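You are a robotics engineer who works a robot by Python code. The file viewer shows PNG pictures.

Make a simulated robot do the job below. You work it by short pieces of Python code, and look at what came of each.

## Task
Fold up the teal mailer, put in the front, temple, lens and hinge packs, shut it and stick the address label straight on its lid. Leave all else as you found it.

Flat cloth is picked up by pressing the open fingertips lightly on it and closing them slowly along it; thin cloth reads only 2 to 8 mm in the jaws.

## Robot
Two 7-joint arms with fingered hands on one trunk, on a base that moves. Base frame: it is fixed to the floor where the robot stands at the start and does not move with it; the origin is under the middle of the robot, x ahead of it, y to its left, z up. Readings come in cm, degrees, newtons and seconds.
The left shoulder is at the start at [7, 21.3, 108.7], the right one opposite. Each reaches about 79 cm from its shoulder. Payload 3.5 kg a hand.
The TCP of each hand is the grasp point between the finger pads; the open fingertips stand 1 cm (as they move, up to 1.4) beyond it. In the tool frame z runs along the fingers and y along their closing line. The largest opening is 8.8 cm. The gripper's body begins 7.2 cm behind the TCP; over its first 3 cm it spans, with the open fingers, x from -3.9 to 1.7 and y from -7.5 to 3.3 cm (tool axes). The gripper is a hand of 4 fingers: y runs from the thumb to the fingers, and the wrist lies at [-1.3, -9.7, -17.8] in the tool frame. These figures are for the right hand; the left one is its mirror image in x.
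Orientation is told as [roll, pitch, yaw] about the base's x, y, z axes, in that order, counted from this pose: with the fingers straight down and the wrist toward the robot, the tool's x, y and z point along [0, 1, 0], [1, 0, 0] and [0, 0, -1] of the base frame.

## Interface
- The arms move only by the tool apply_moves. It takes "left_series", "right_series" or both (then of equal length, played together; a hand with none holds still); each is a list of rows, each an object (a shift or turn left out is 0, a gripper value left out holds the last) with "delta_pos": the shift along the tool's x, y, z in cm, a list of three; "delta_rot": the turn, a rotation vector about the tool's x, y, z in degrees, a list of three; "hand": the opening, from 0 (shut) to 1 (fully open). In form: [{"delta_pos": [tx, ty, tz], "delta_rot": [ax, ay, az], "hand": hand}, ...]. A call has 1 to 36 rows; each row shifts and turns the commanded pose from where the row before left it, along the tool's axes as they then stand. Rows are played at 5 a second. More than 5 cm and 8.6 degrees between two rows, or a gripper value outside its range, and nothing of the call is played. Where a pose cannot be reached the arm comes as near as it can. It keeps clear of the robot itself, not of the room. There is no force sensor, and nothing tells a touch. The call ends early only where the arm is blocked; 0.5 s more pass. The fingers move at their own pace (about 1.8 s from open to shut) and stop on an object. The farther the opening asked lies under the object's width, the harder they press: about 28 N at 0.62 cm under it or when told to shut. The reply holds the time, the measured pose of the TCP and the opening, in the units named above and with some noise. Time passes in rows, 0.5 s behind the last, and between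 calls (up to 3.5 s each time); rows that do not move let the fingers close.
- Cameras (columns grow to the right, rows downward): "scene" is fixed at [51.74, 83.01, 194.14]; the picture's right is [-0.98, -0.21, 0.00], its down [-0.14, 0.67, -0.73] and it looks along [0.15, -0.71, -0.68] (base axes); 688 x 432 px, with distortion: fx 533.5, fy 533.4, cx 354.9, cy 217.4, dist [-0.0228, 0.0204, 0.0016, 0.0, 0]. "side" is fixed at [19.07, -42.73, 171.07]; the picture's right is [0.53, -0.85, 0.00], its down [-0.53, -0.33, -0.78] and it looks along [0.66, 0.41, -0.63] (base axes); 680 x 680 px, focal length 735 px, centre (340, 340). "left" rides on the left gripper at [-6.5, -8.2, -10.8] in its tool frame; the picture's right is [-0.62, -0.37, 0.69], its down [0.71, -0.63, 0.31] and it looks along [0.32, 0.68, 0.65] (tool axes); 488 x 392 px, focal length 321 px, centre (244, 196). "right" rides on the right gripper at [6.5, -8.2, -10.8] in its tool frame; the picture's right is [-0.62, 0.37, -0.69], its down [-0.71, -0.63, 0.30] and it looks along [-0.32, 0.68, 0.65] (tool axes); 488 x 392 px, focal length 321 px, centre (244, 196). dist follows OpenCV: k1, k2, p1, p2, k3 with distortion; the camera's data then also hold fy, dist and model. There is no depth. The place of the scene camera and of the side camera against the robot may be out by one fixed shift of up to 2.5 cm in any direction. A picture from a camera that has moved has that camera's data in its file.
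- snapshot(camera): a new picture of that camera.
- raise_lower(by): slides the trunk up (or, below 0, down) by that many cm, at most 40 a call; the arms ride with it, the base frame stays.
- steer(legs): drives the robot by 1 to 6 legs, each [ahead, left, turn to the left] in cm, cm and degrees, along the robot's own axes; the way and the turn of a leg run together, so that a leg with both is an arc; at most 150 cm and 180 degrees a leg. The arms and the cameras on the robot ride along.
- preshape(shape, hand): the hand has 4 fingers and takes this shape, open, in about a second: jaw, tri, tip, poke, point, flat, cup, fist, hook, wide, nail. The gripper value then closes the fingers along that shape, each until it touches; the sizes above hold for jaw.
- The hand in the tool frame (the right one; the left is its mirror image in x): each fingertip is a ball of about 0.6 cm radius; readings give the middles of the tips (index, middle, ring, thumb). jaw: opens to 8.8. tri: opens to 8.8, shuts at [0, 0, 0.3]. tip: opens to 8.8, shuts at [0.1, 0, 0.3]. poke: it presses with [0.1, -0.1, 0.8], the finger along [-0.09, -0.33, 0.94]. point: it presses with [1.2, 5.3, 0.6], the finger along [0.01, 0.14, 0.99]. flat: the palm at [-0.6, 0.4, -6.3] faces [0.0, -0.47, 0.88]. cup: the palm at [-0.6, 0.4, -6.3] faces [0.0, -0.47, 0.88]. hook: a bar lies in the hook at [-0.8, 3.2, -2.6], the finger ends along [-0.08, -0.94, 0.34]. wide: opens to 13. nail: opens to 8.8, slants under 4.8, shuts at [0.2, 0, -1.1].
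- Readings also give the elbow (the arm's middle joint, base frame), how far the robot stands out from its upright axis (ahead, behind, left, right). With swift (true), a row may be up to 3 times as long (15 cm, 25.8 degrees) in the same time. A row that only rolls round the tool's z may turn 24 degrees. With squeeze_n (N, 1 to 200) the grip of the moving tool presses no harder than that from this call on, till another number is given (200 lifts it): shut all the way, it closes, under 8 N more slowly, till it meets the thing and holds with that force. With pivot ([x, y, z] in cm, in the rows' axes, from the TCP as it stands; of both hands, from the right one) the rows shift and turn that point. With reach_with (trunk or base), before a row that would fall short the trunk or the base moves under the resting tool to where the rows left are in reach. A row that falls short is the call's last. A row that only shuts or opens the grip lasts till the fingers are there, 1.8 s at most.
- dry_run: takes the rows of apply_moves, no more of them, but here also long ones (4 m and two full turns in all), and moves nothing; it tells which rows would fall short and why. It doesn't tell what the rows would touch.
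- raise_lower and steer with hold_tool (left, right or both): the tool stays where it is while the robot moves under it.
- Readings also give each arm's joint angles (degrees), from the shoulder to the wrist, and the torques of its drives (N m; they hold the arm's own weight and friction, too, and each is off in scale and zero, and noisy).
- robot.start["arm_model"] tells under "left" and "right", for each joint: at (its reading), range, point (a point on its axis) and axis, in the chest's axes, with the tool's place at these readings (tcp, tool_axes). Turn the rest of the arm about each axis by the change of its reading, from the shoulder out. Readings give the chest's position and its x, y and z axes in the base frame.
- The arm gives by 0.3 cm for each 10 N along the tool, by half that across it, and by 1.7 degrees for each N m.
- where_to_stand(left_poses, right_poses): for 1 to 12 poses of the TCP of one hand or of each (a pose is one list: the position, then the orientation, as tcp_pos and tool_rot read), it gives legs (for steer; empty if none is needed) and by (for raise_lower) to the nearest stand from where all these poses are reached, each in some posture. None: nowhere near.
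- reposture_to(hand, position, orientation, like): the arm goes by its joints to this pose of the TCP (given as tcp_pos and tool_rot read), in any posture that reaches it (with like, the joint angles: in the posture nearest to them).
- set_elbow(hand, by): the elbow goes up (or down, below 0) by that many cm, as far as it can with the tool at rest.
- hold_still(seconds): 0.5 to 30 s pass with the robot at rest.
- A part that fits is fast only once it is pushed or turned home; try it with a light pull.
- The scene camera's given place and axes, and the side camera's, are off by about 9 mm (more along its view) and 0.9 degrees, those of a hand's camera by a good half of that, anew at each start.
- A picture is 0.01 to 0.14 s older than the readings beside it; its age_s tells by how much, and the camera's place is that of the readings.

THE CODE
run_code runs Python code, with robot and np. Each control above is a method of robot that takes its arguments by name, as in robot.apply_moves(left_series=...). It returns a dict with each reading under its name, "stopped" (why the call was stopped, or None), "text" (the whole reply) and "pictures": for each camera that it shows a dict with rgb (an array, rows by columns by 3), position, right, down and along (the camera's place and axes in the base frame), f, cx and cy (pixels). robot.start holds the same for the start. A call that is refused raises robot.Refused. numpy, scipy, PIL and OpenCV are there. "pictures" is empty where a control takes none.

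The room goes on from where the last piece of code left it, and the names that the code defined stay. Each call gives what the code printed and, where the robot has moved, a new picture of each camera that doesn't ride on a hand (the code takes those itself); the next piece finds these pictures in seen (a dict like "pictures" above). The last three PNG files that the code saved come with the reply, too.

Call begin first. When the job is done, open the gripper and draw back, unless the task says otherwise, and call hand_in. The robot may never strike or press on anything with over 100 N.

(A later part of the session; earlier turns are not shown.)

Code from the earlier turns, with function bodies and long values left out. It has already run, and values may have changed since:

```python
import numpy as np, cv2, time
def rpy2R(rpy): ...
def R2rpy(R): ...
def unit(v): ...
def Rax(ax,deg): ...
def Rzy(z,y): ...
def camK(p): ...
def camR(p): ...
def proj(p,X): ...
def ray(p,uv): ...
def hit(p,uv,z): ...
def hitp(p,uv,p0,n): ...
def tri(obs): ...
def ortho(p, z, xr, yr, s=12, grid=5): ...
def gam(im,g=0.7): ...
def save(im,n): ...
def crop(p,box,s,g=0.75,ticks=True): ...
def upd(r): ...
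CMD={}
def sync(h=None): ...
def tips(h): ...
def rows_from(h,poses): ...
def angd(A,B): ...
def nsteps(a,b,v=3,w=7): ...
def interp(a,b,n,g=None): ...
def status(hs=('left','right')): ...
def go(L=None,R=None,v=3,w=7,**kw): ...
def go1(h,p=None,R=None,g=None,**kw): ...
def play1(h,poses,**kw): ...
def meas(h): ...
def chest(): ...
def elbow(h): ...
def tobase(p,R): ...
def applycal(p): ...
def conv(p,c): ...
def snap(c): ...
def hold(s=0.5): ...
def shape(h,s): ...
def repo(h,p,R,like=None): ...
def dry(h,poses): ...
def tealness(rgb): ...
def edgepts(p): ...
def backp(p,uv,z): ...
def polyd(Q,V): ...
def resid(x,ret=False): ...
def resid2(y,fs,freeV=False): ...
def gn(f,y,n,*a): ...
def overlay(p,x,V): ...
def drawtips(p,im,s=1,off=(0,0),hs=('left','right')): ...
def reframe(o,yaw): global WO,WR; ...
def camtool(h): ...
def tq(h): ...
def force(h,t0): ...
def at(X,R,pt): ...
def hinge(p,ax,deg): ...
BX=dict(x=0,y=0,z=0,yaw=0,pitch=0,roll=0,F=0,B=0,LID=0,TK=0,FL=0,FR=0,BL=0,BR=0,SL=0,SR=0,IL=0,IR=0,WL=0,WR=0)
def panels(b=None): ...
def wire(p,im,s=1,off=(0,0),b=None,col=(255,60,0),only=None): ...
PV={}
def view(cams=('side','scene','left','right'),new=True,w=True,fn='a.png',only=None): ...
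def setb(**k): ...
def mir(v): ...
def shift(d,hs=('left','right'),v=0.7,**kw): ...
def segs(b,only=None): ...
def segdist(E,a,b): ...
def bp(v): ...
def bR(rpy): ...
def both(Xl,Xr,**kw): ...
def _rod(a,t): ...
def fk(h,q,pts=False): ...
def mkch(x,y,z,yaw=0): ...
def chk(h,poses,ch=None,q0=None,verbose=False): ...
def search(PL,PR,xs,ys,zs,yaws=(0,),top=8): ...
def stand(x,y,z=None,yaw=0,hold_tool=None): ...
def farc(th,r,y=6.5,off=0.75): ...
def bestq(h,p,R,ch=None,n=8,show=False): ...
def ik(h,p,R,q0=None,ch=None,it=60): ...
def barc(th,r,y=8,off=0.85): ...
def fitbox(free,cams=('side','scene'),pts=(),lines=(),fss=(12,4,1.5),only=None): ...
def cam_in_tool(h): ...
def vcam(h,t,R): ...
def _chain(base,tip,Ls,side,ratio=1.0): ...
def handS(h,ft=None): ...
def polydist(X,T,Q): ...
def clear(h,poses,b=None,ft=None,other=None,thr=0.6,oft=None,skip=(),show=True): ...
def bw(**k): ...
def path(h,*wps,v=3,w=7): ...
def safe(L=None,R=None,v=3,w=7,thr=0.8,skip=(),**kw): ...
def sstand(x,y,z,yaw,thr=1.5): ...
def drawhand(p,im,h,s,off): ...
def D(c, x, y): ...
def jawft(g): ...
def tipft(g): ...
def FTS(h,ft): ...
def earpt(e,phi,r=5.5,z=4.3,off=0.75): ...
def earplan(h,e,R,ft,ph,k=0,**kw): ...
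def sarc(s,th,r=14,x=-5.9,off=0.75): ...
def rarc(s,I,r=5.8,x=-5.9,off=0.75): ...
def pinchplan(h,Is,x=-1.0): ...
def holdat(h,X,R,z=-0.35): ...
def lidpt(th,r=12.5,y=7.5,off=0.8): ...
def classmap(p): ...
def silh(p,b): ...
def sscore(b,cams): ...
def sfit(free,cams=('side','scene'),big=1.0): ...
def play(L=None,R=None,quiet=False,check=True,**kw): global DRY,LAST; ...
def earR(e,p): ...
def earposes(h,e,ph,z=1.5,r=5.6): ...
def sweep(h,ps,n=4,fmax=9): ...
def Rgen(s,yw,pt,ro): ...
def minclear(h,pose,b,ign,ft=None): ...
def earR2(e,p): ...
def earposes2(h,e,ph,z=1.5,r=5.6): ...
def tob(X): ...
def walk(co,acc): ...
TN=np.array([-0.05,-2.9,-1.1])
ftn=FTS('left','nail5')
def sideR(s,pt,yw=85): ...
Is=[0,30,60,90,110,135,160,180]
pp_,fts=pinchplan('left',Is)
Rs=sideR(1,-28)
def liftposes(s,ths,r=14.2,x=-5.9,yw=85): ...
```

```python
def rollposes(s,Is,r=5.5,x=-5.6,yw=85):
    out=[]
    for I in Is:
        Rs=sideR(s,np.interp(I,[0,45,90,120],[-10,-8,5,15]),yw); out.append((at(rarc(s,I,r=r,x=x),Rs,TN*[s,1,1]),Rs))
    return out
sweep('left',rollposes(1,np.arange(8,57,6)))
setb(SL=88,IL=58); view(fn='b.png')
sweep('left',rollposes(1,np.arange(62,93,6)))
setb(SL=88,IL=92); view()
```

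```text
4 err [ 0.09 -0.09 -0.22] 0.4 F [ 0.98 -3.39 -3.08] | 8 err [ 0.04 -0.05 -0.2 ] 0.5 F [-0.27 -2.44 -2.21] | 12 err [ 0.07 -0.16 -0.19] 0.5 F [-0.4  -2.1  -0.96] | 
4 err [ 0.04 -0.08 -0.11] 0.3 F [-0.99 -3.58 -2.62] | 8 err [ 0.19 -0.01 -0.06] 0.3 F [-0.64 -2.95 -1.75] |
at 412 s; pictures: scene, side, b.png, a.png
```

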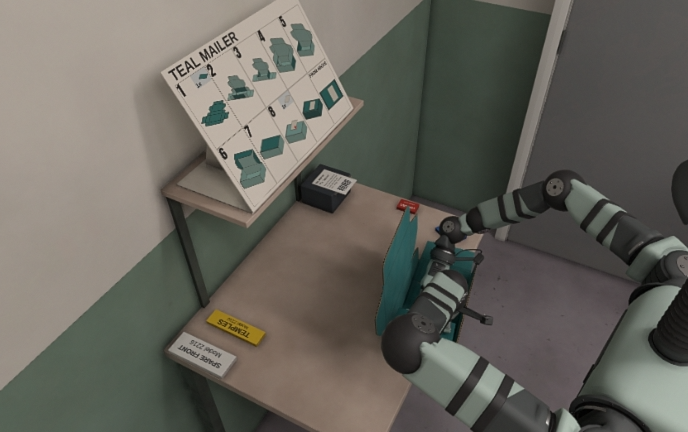

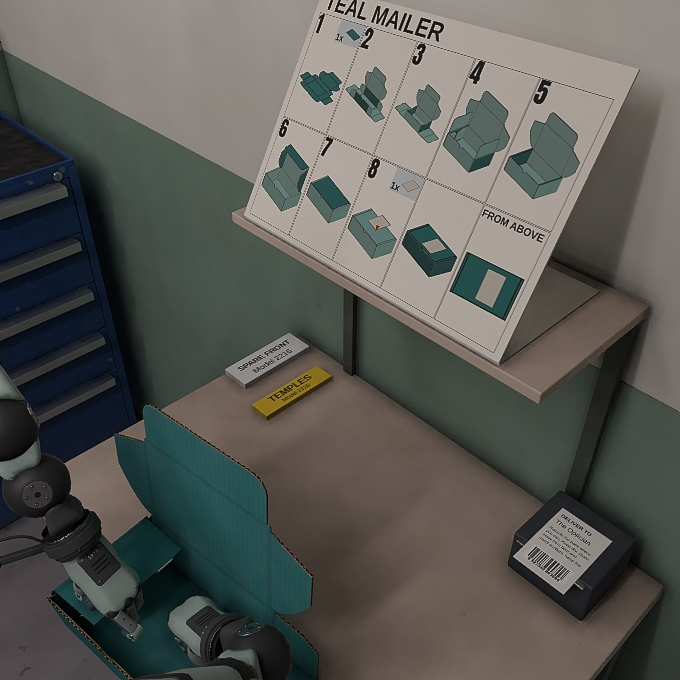

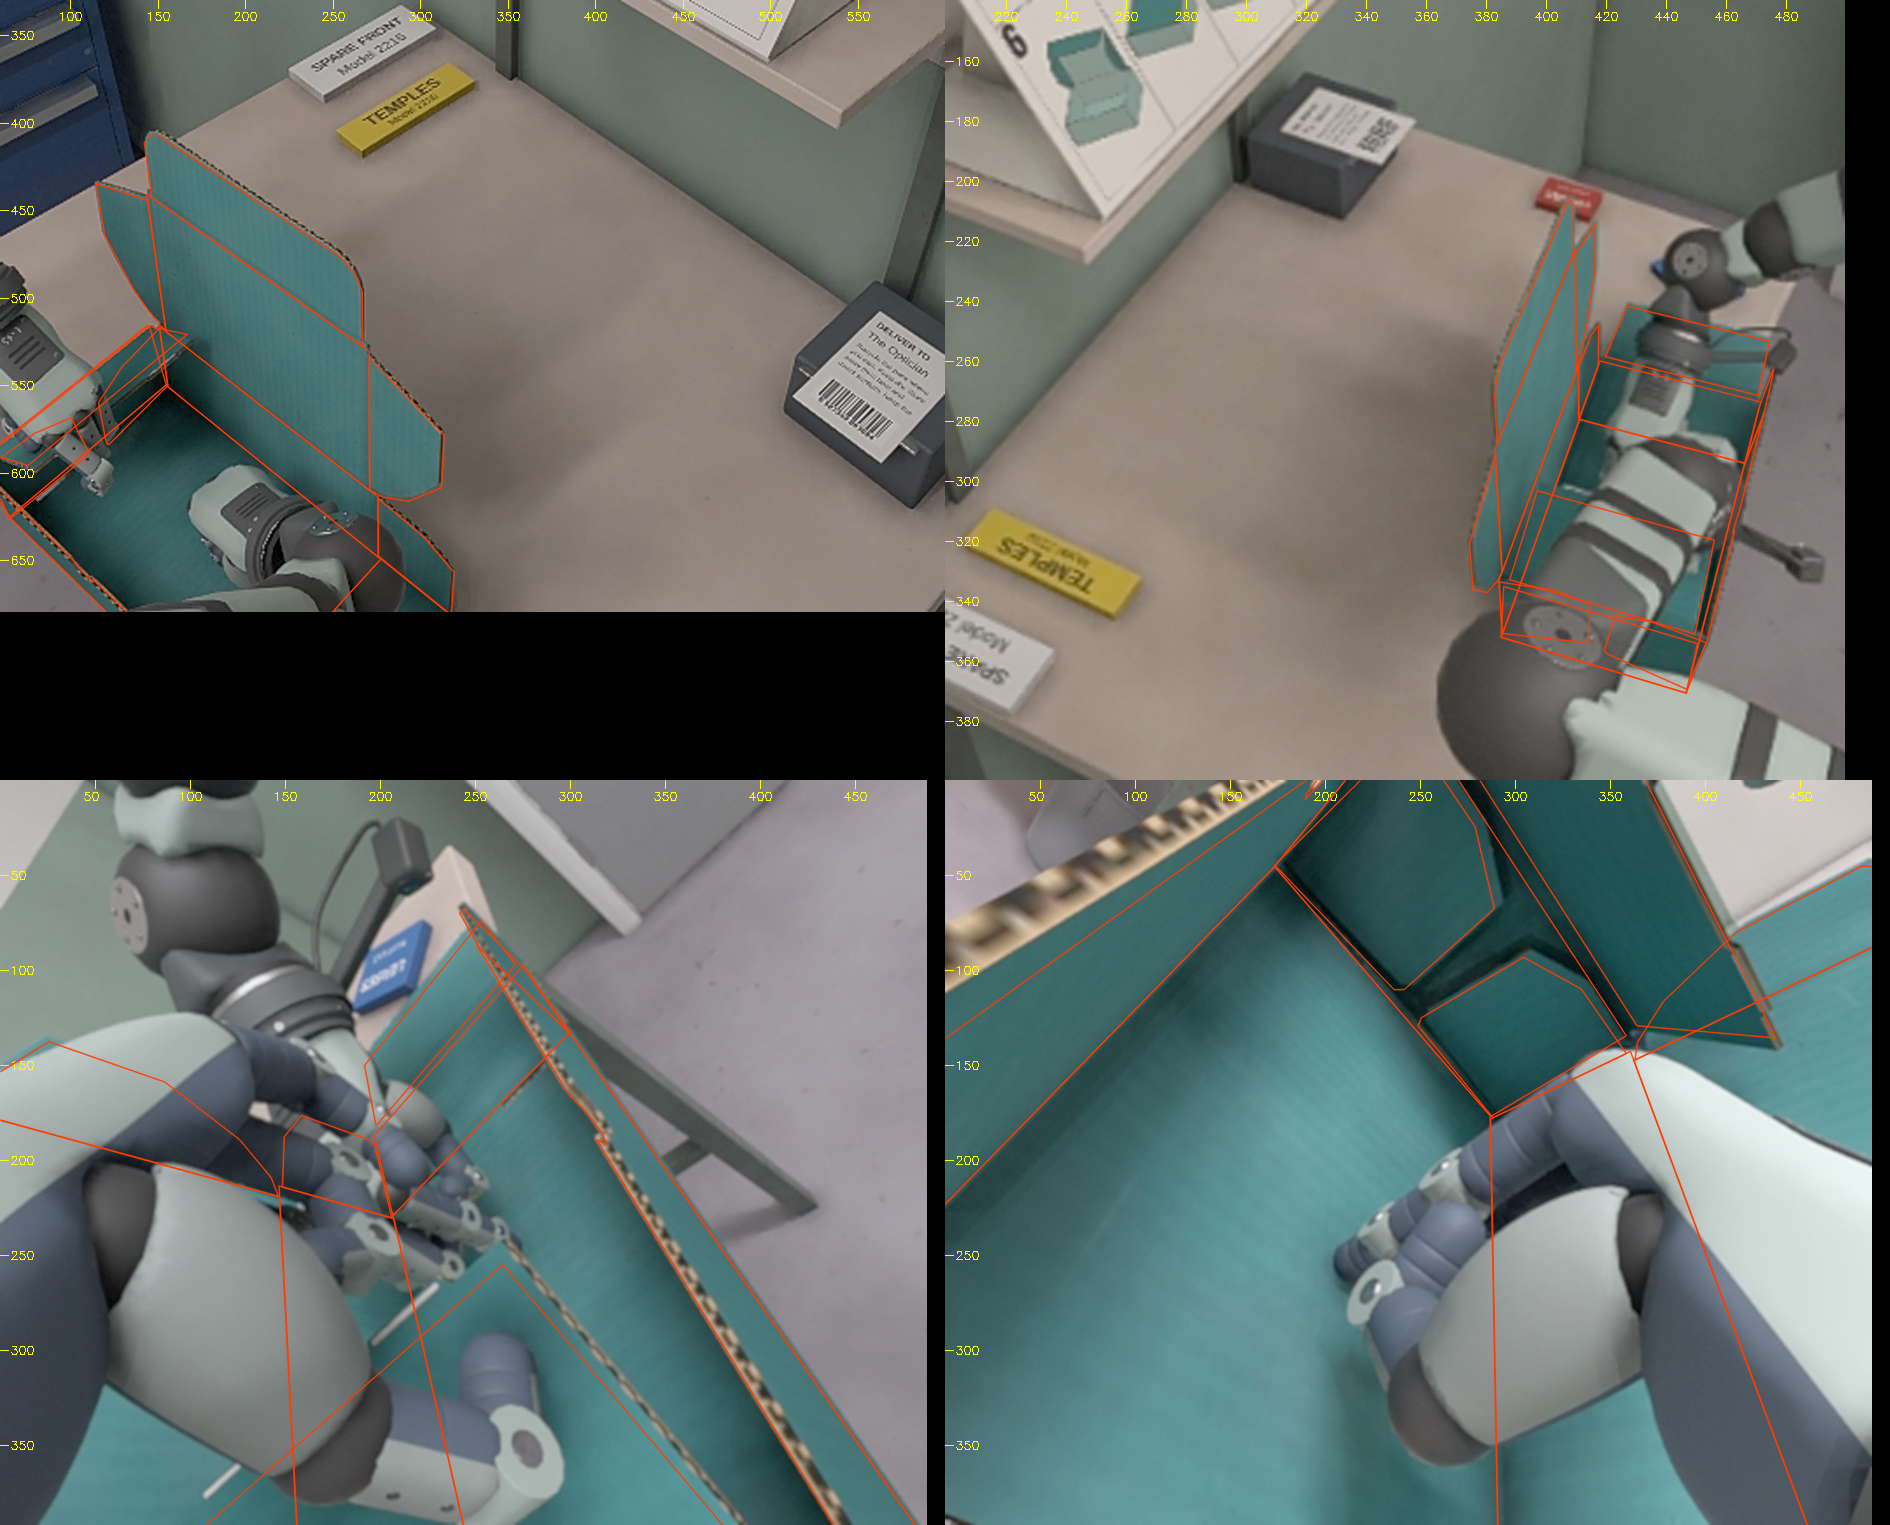

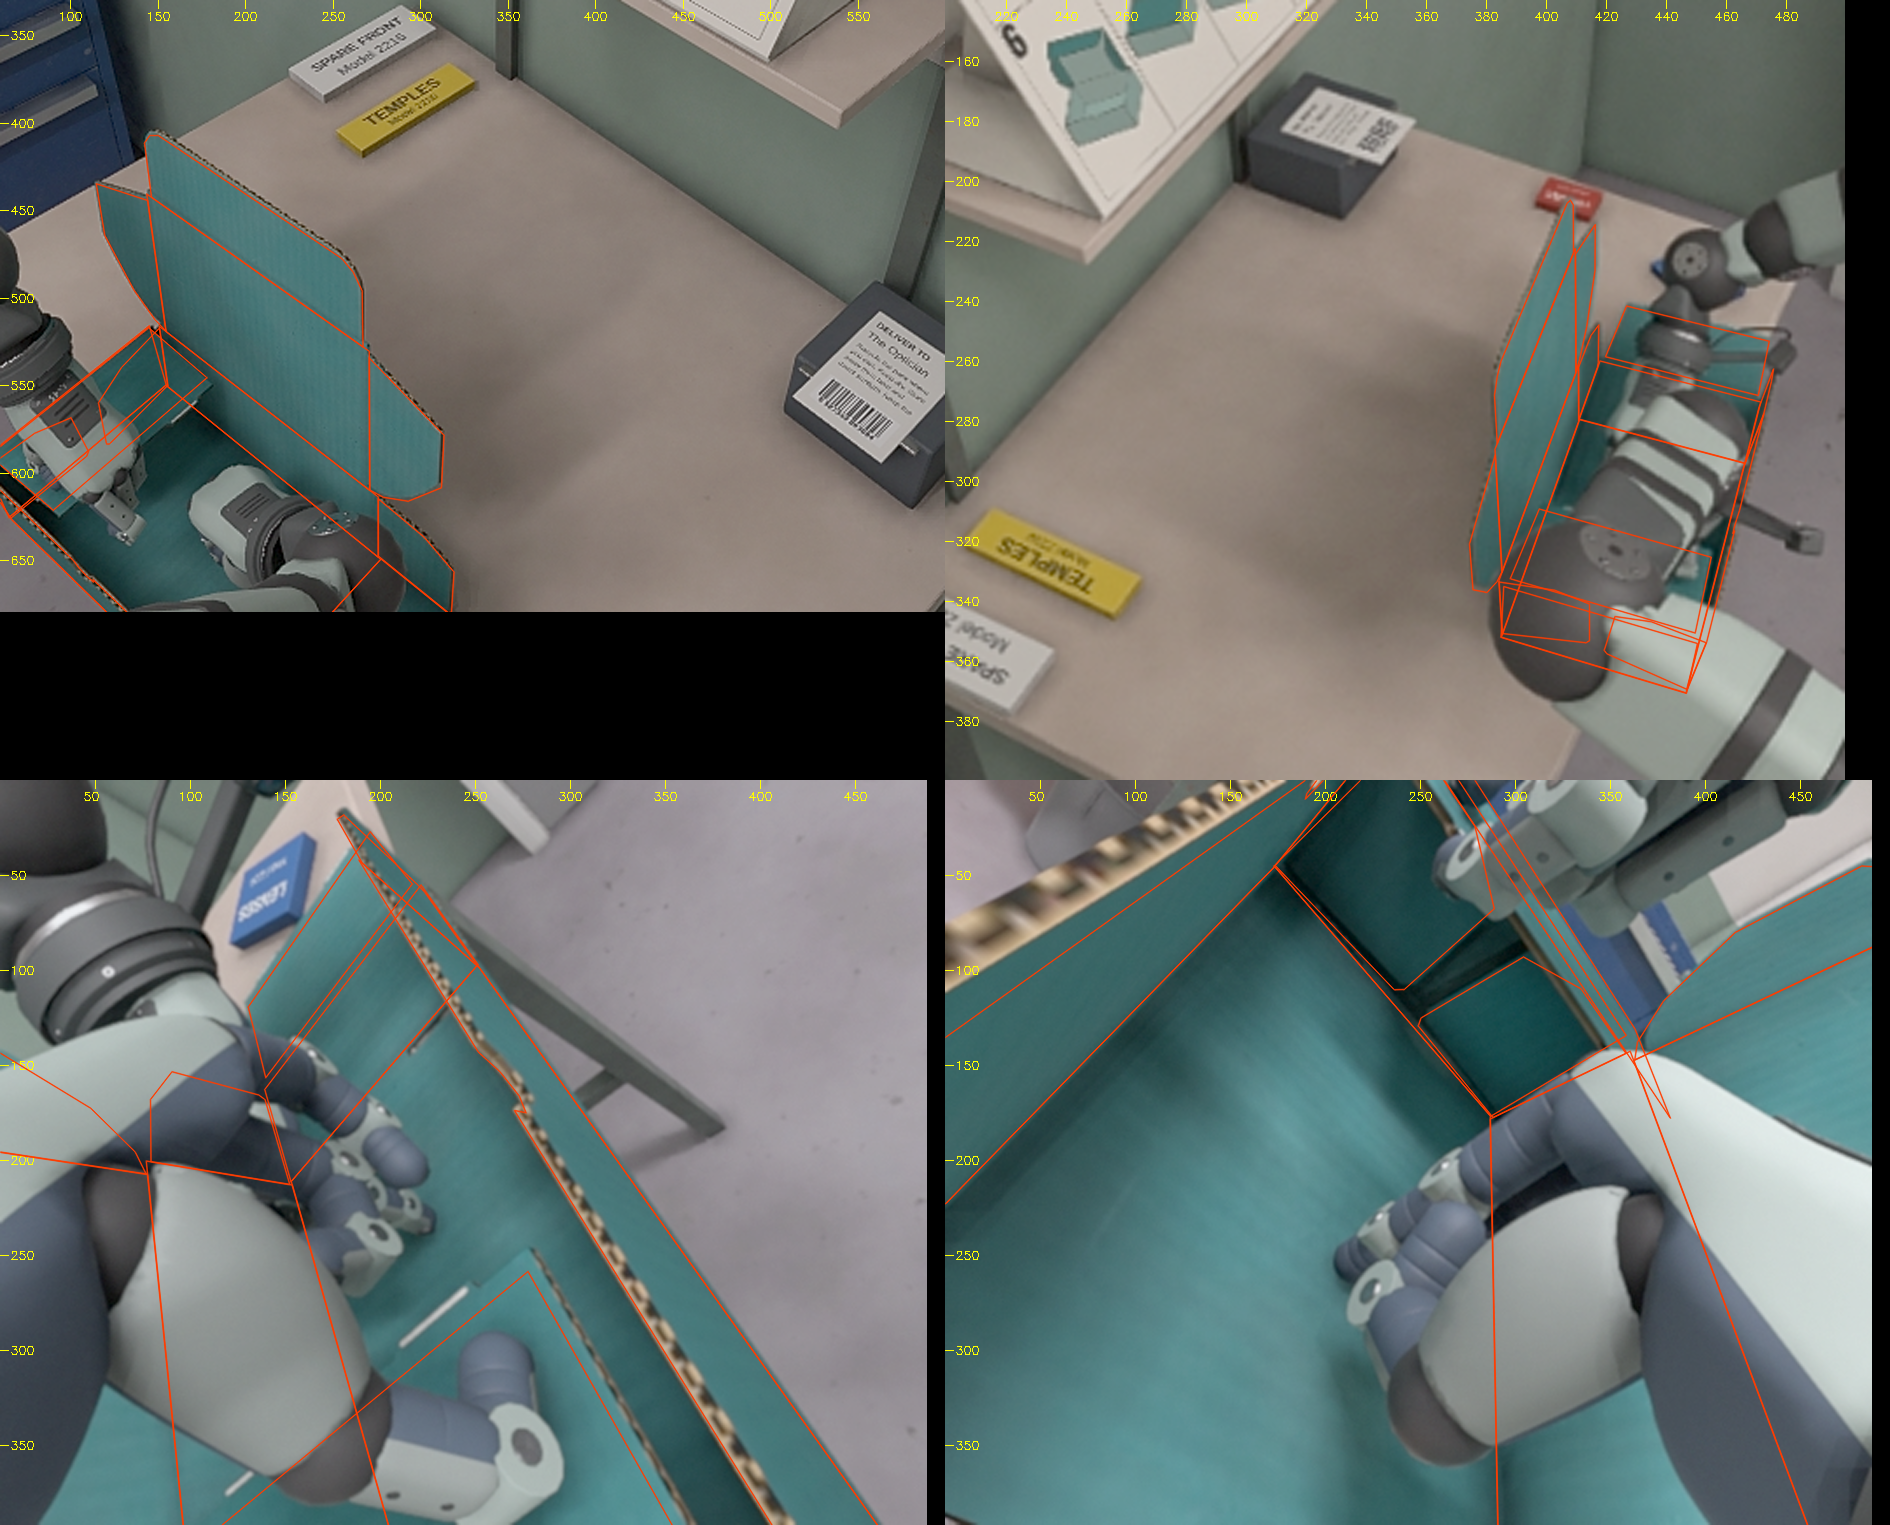

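```python
ps=rollposes(1,np.arange(98,123,6),r=5.2,x=-5.2)
clear('left',ps,b=[dict(BX,IL=I) for I in np.arange(98,123,6)],thr=1.5)
sweep('left',ps)
setb(SL=88,IL=123); view(fn='b.png')
play1('left',rollposes(1,np.arange(116,49,-8),r=5.5,x=-5.4))
setb(SL=80,IL=70); view()
```

```text
left IL-middle 1.4@0; IL-thumb -0.0@4; IL-thumbtip -0.2@0
4 err [ 0.03  0.03 -0.01] 0.4 F [ 0.09 -1.1   0.62] | 8 err [ 0.15  0.08 -0.07] 0.2 F [ 0.78 -2.25 -1.93] | 
L pos [-22.36   5.22  10.87] rpy [  0.5  -5.8 -77.1] err [ 0.15 -0.05 -0.05] 0.6deg w 4.5 q [106.  22.  66. 113.  28.  12. -68.]
at 416 s; pictures: scene, side, b.png, a.png
```

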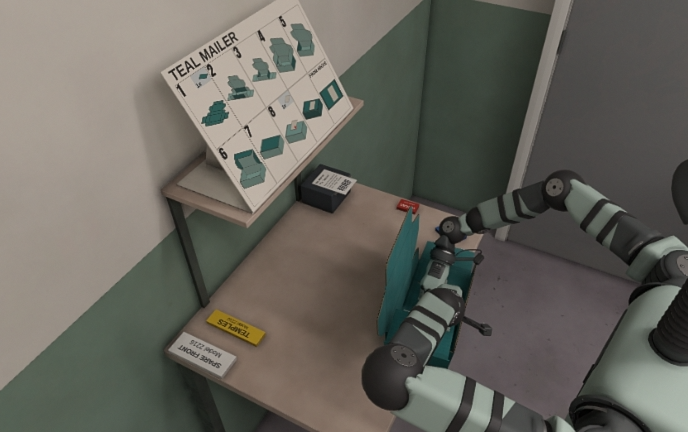

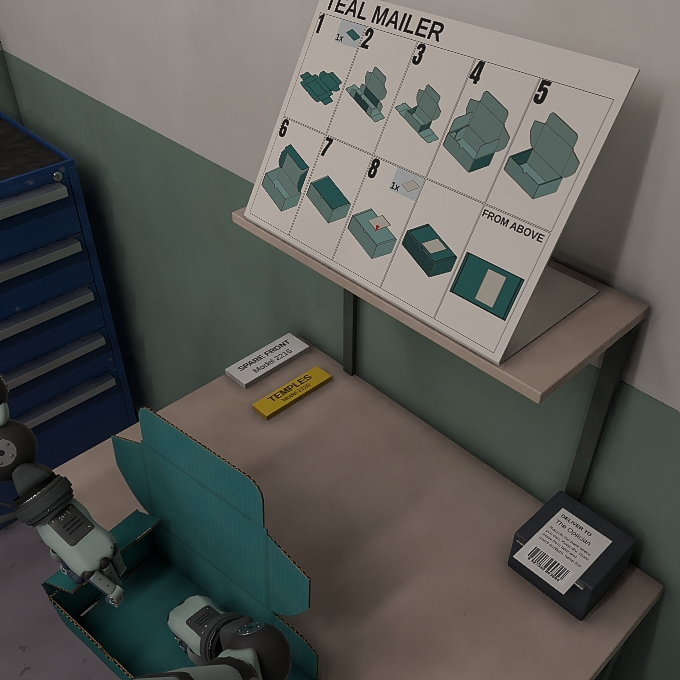

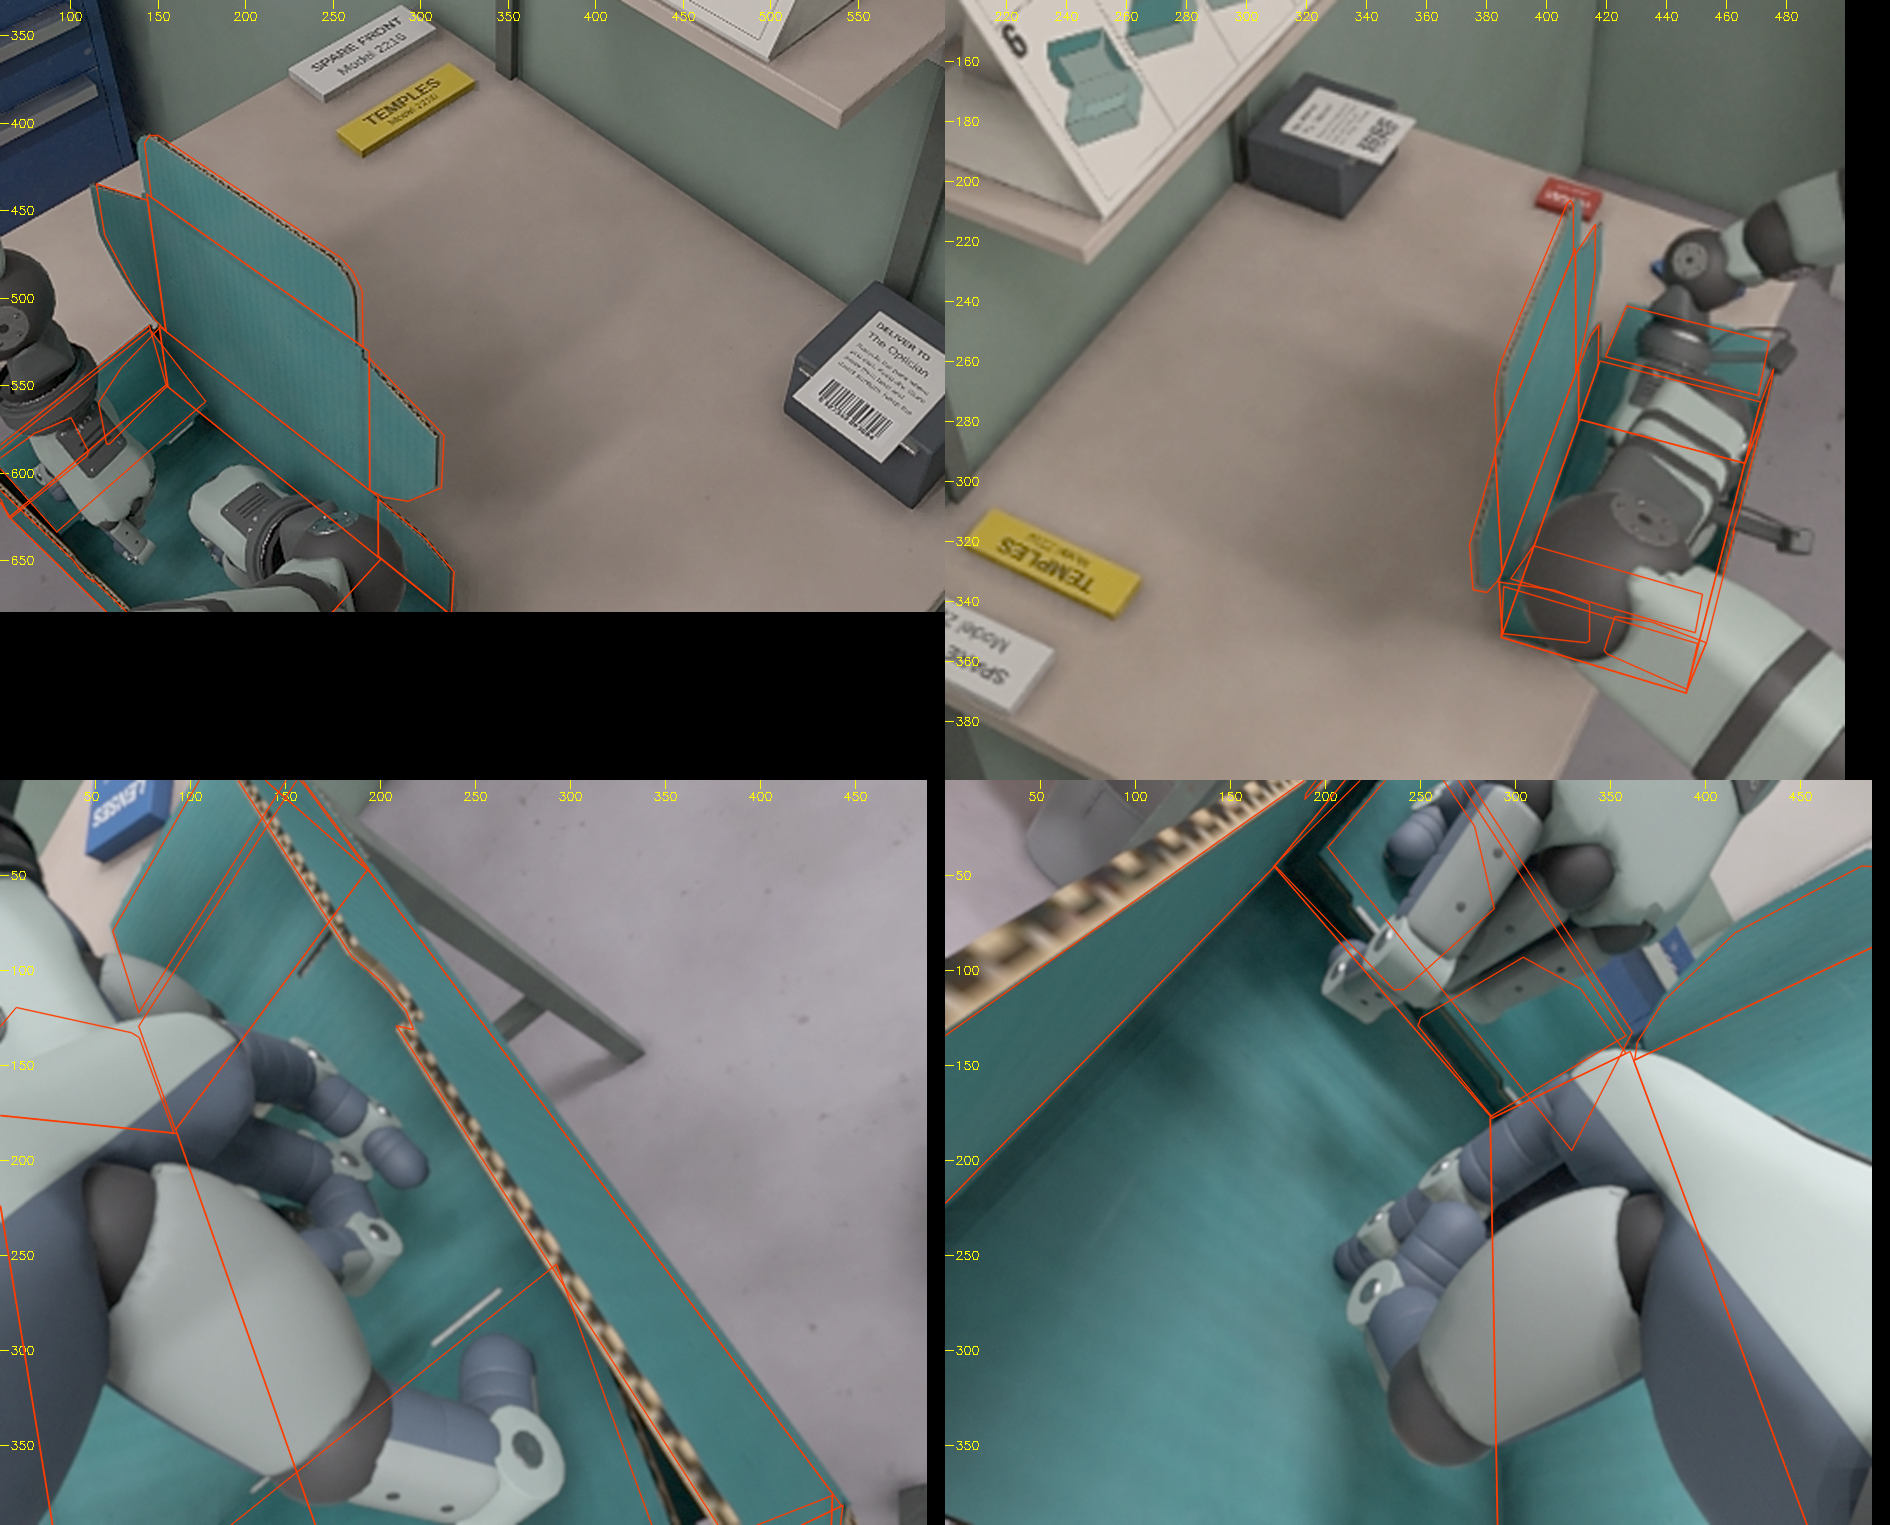

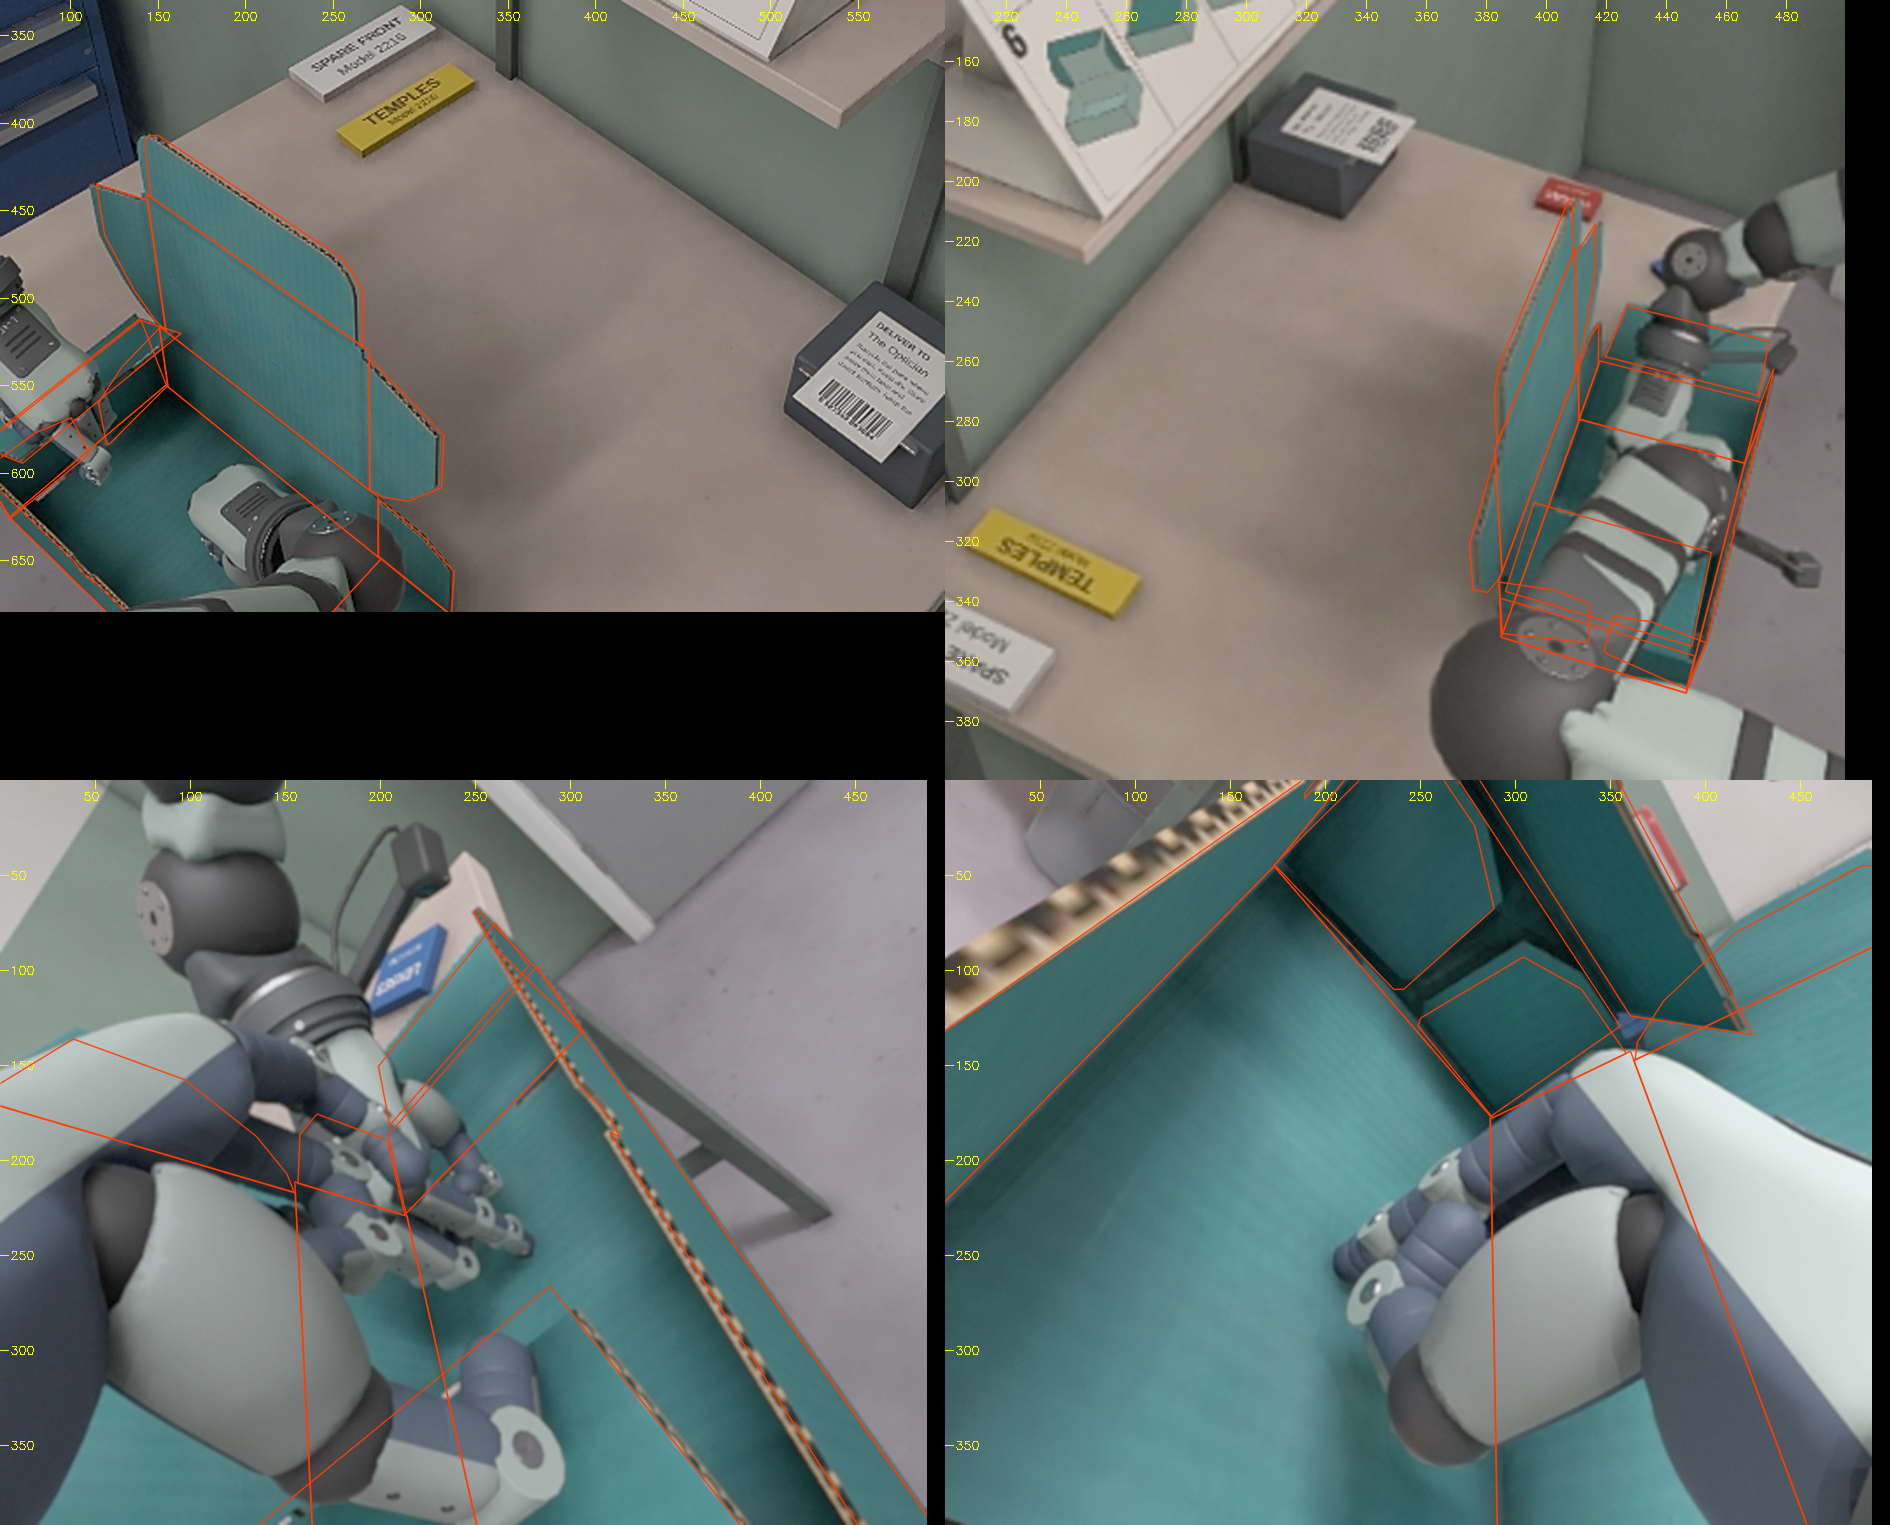

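```python
Rs=sideR(1,-8)
play1('left',path('left',(at(bp([-5.4,9.5,11.4]),Rs,TN),Rs,None),(at(bp([-5.4,14.8,11.2]),Rs,TN),Rs,None),v=0.8))
go1('left',CMD['left'][0]+[0,1.5,5],sideR(1,-15),v=1.5)
setb(SL=47,IL=70,B=87.5); view()
sfit(['x','y','yaw','B','SL','IL']); view(new=False)
```

```text
L pos [-23.52  12.45  10.23] rpy [  0.2  -8.  -77.4] err [-0.04  0.15 -0.11] 0.2deg w 4.5 q [106.  38.  62. 125.  24.  14. -77.]
L pos [-23.38  13.75  15.23] rpy [  0.2 -14.6 -77.3] err [ 0.09 -0.05 -0.11] 0.4deg w 4.5 q [110.  47.  64. 131.  23.  10. -78.]
{'x': -16.83, 'y': 1.31, 'yaw': 7.91, 'B': 86.9, 'SL': 64.8, 'IL': 65.0}
at 420 s; pictures: scene, side, a.png
```

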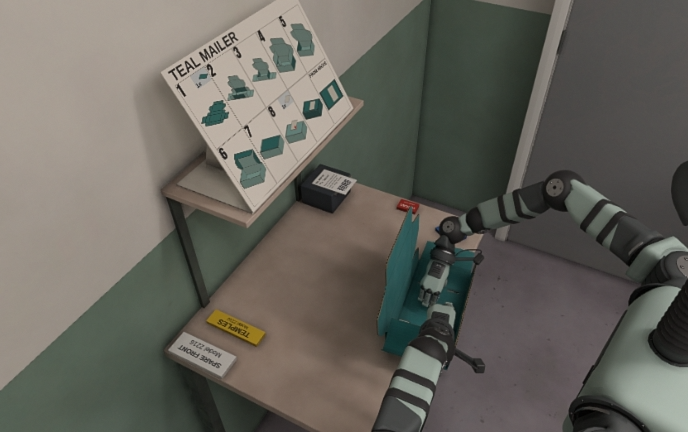

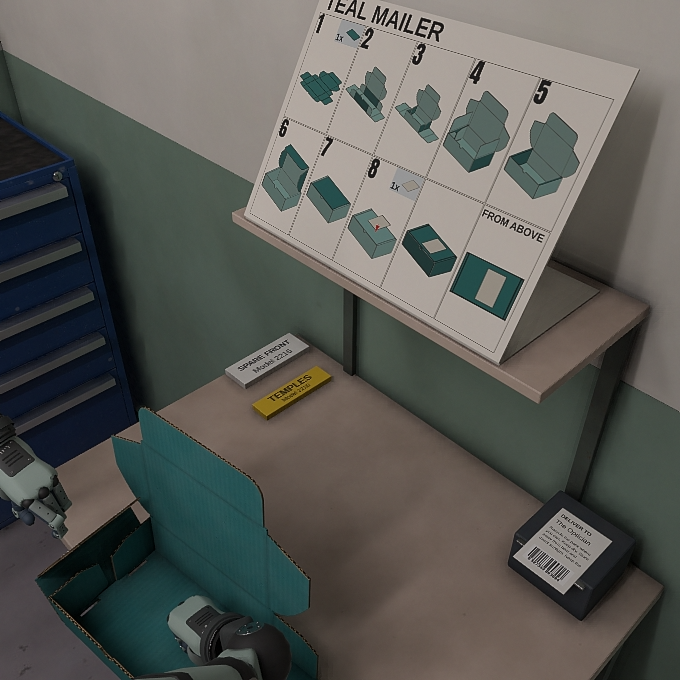

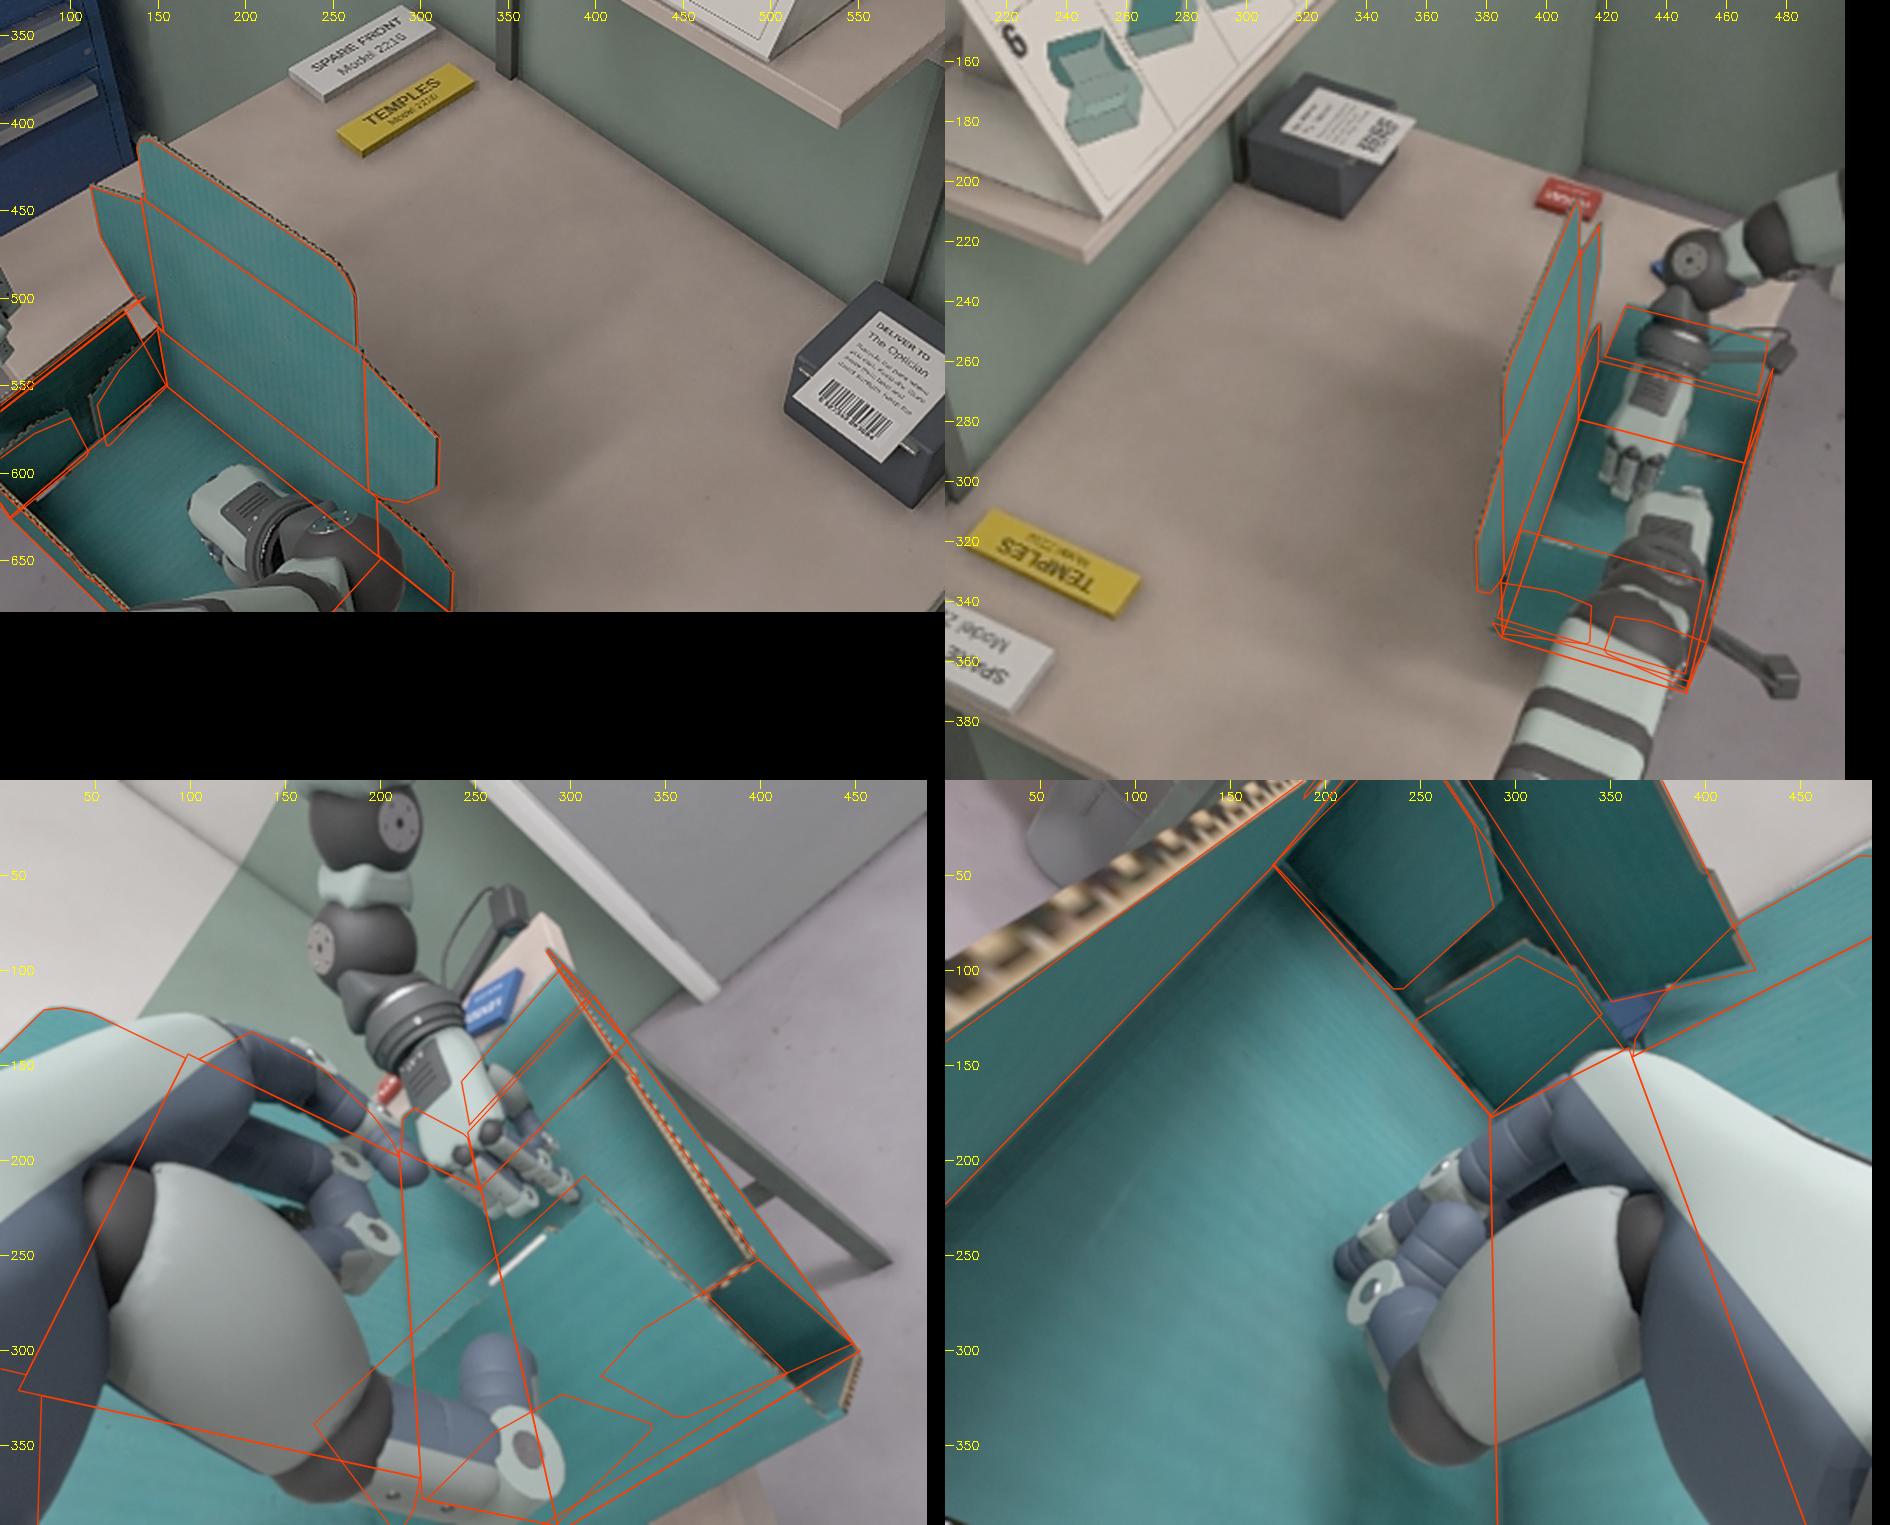

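```python
setb(SL=60,IL=69,BL=92,FL=94)
def hingearc(s,a,r,x=-1.0):
    t=np.radians(a); return bp([x,s*(11.85+r*np.cos(t)),-0.12+r*np.sin(t)])
def pre(h,angs,g=0.78,pt=-33,r=11.85):
    s=1 if h=='left' else -1; Rj=bR([0,pt,-90*s]); y=0.6+4.35*g
    return [(at(hingearc(s,a,r),Rj,[0,y,0.25]),Rj,g) for a in angs]
ps0=pre('left',[78])
print(chk('left',ps0), chk('left',pre('left',range(78,117,4))))
pc,Rc=CMD['left']
go1('left',pc+[1,6,-1],sideR(1,-30,88),v=2)
shape('left','jaw'); go1('left',g=0.78)
safe(L=[(ps0[0][0]+[0,1.5,2],ps0[0][1],None),ps0[0]],thr=0.3,v=1.5)
view()
```

```text
24.710883434302247 24.710883434302247
L pos [-22.06  19.83  14.36] rpy [  0.2 -30.1 -80.3] err [0.41 0.02 0.02] 0.2deg w 4.5 q [ 101.   69.   58.  130.    5.   -4. -104.]
L pos [-22.36  19.75  14.44] rpy [  0.4 -29.8 -80.3] err [ 0.11 -0.06  0.1 ] 0.4deg w 6.99 q [ 101.   69.   58.  131.    5.   -4. -104.]
L pos [-20.23  18.63   9.31] rpy [  0.4 -33.  -82.3] err [ 0.04 -0.17 -0.03] 0.3deg w 6.99 q [  89.   62.   58.  120.   -5.  -10. -111.]
at 426 s; pictures: scene, side, a.png
```

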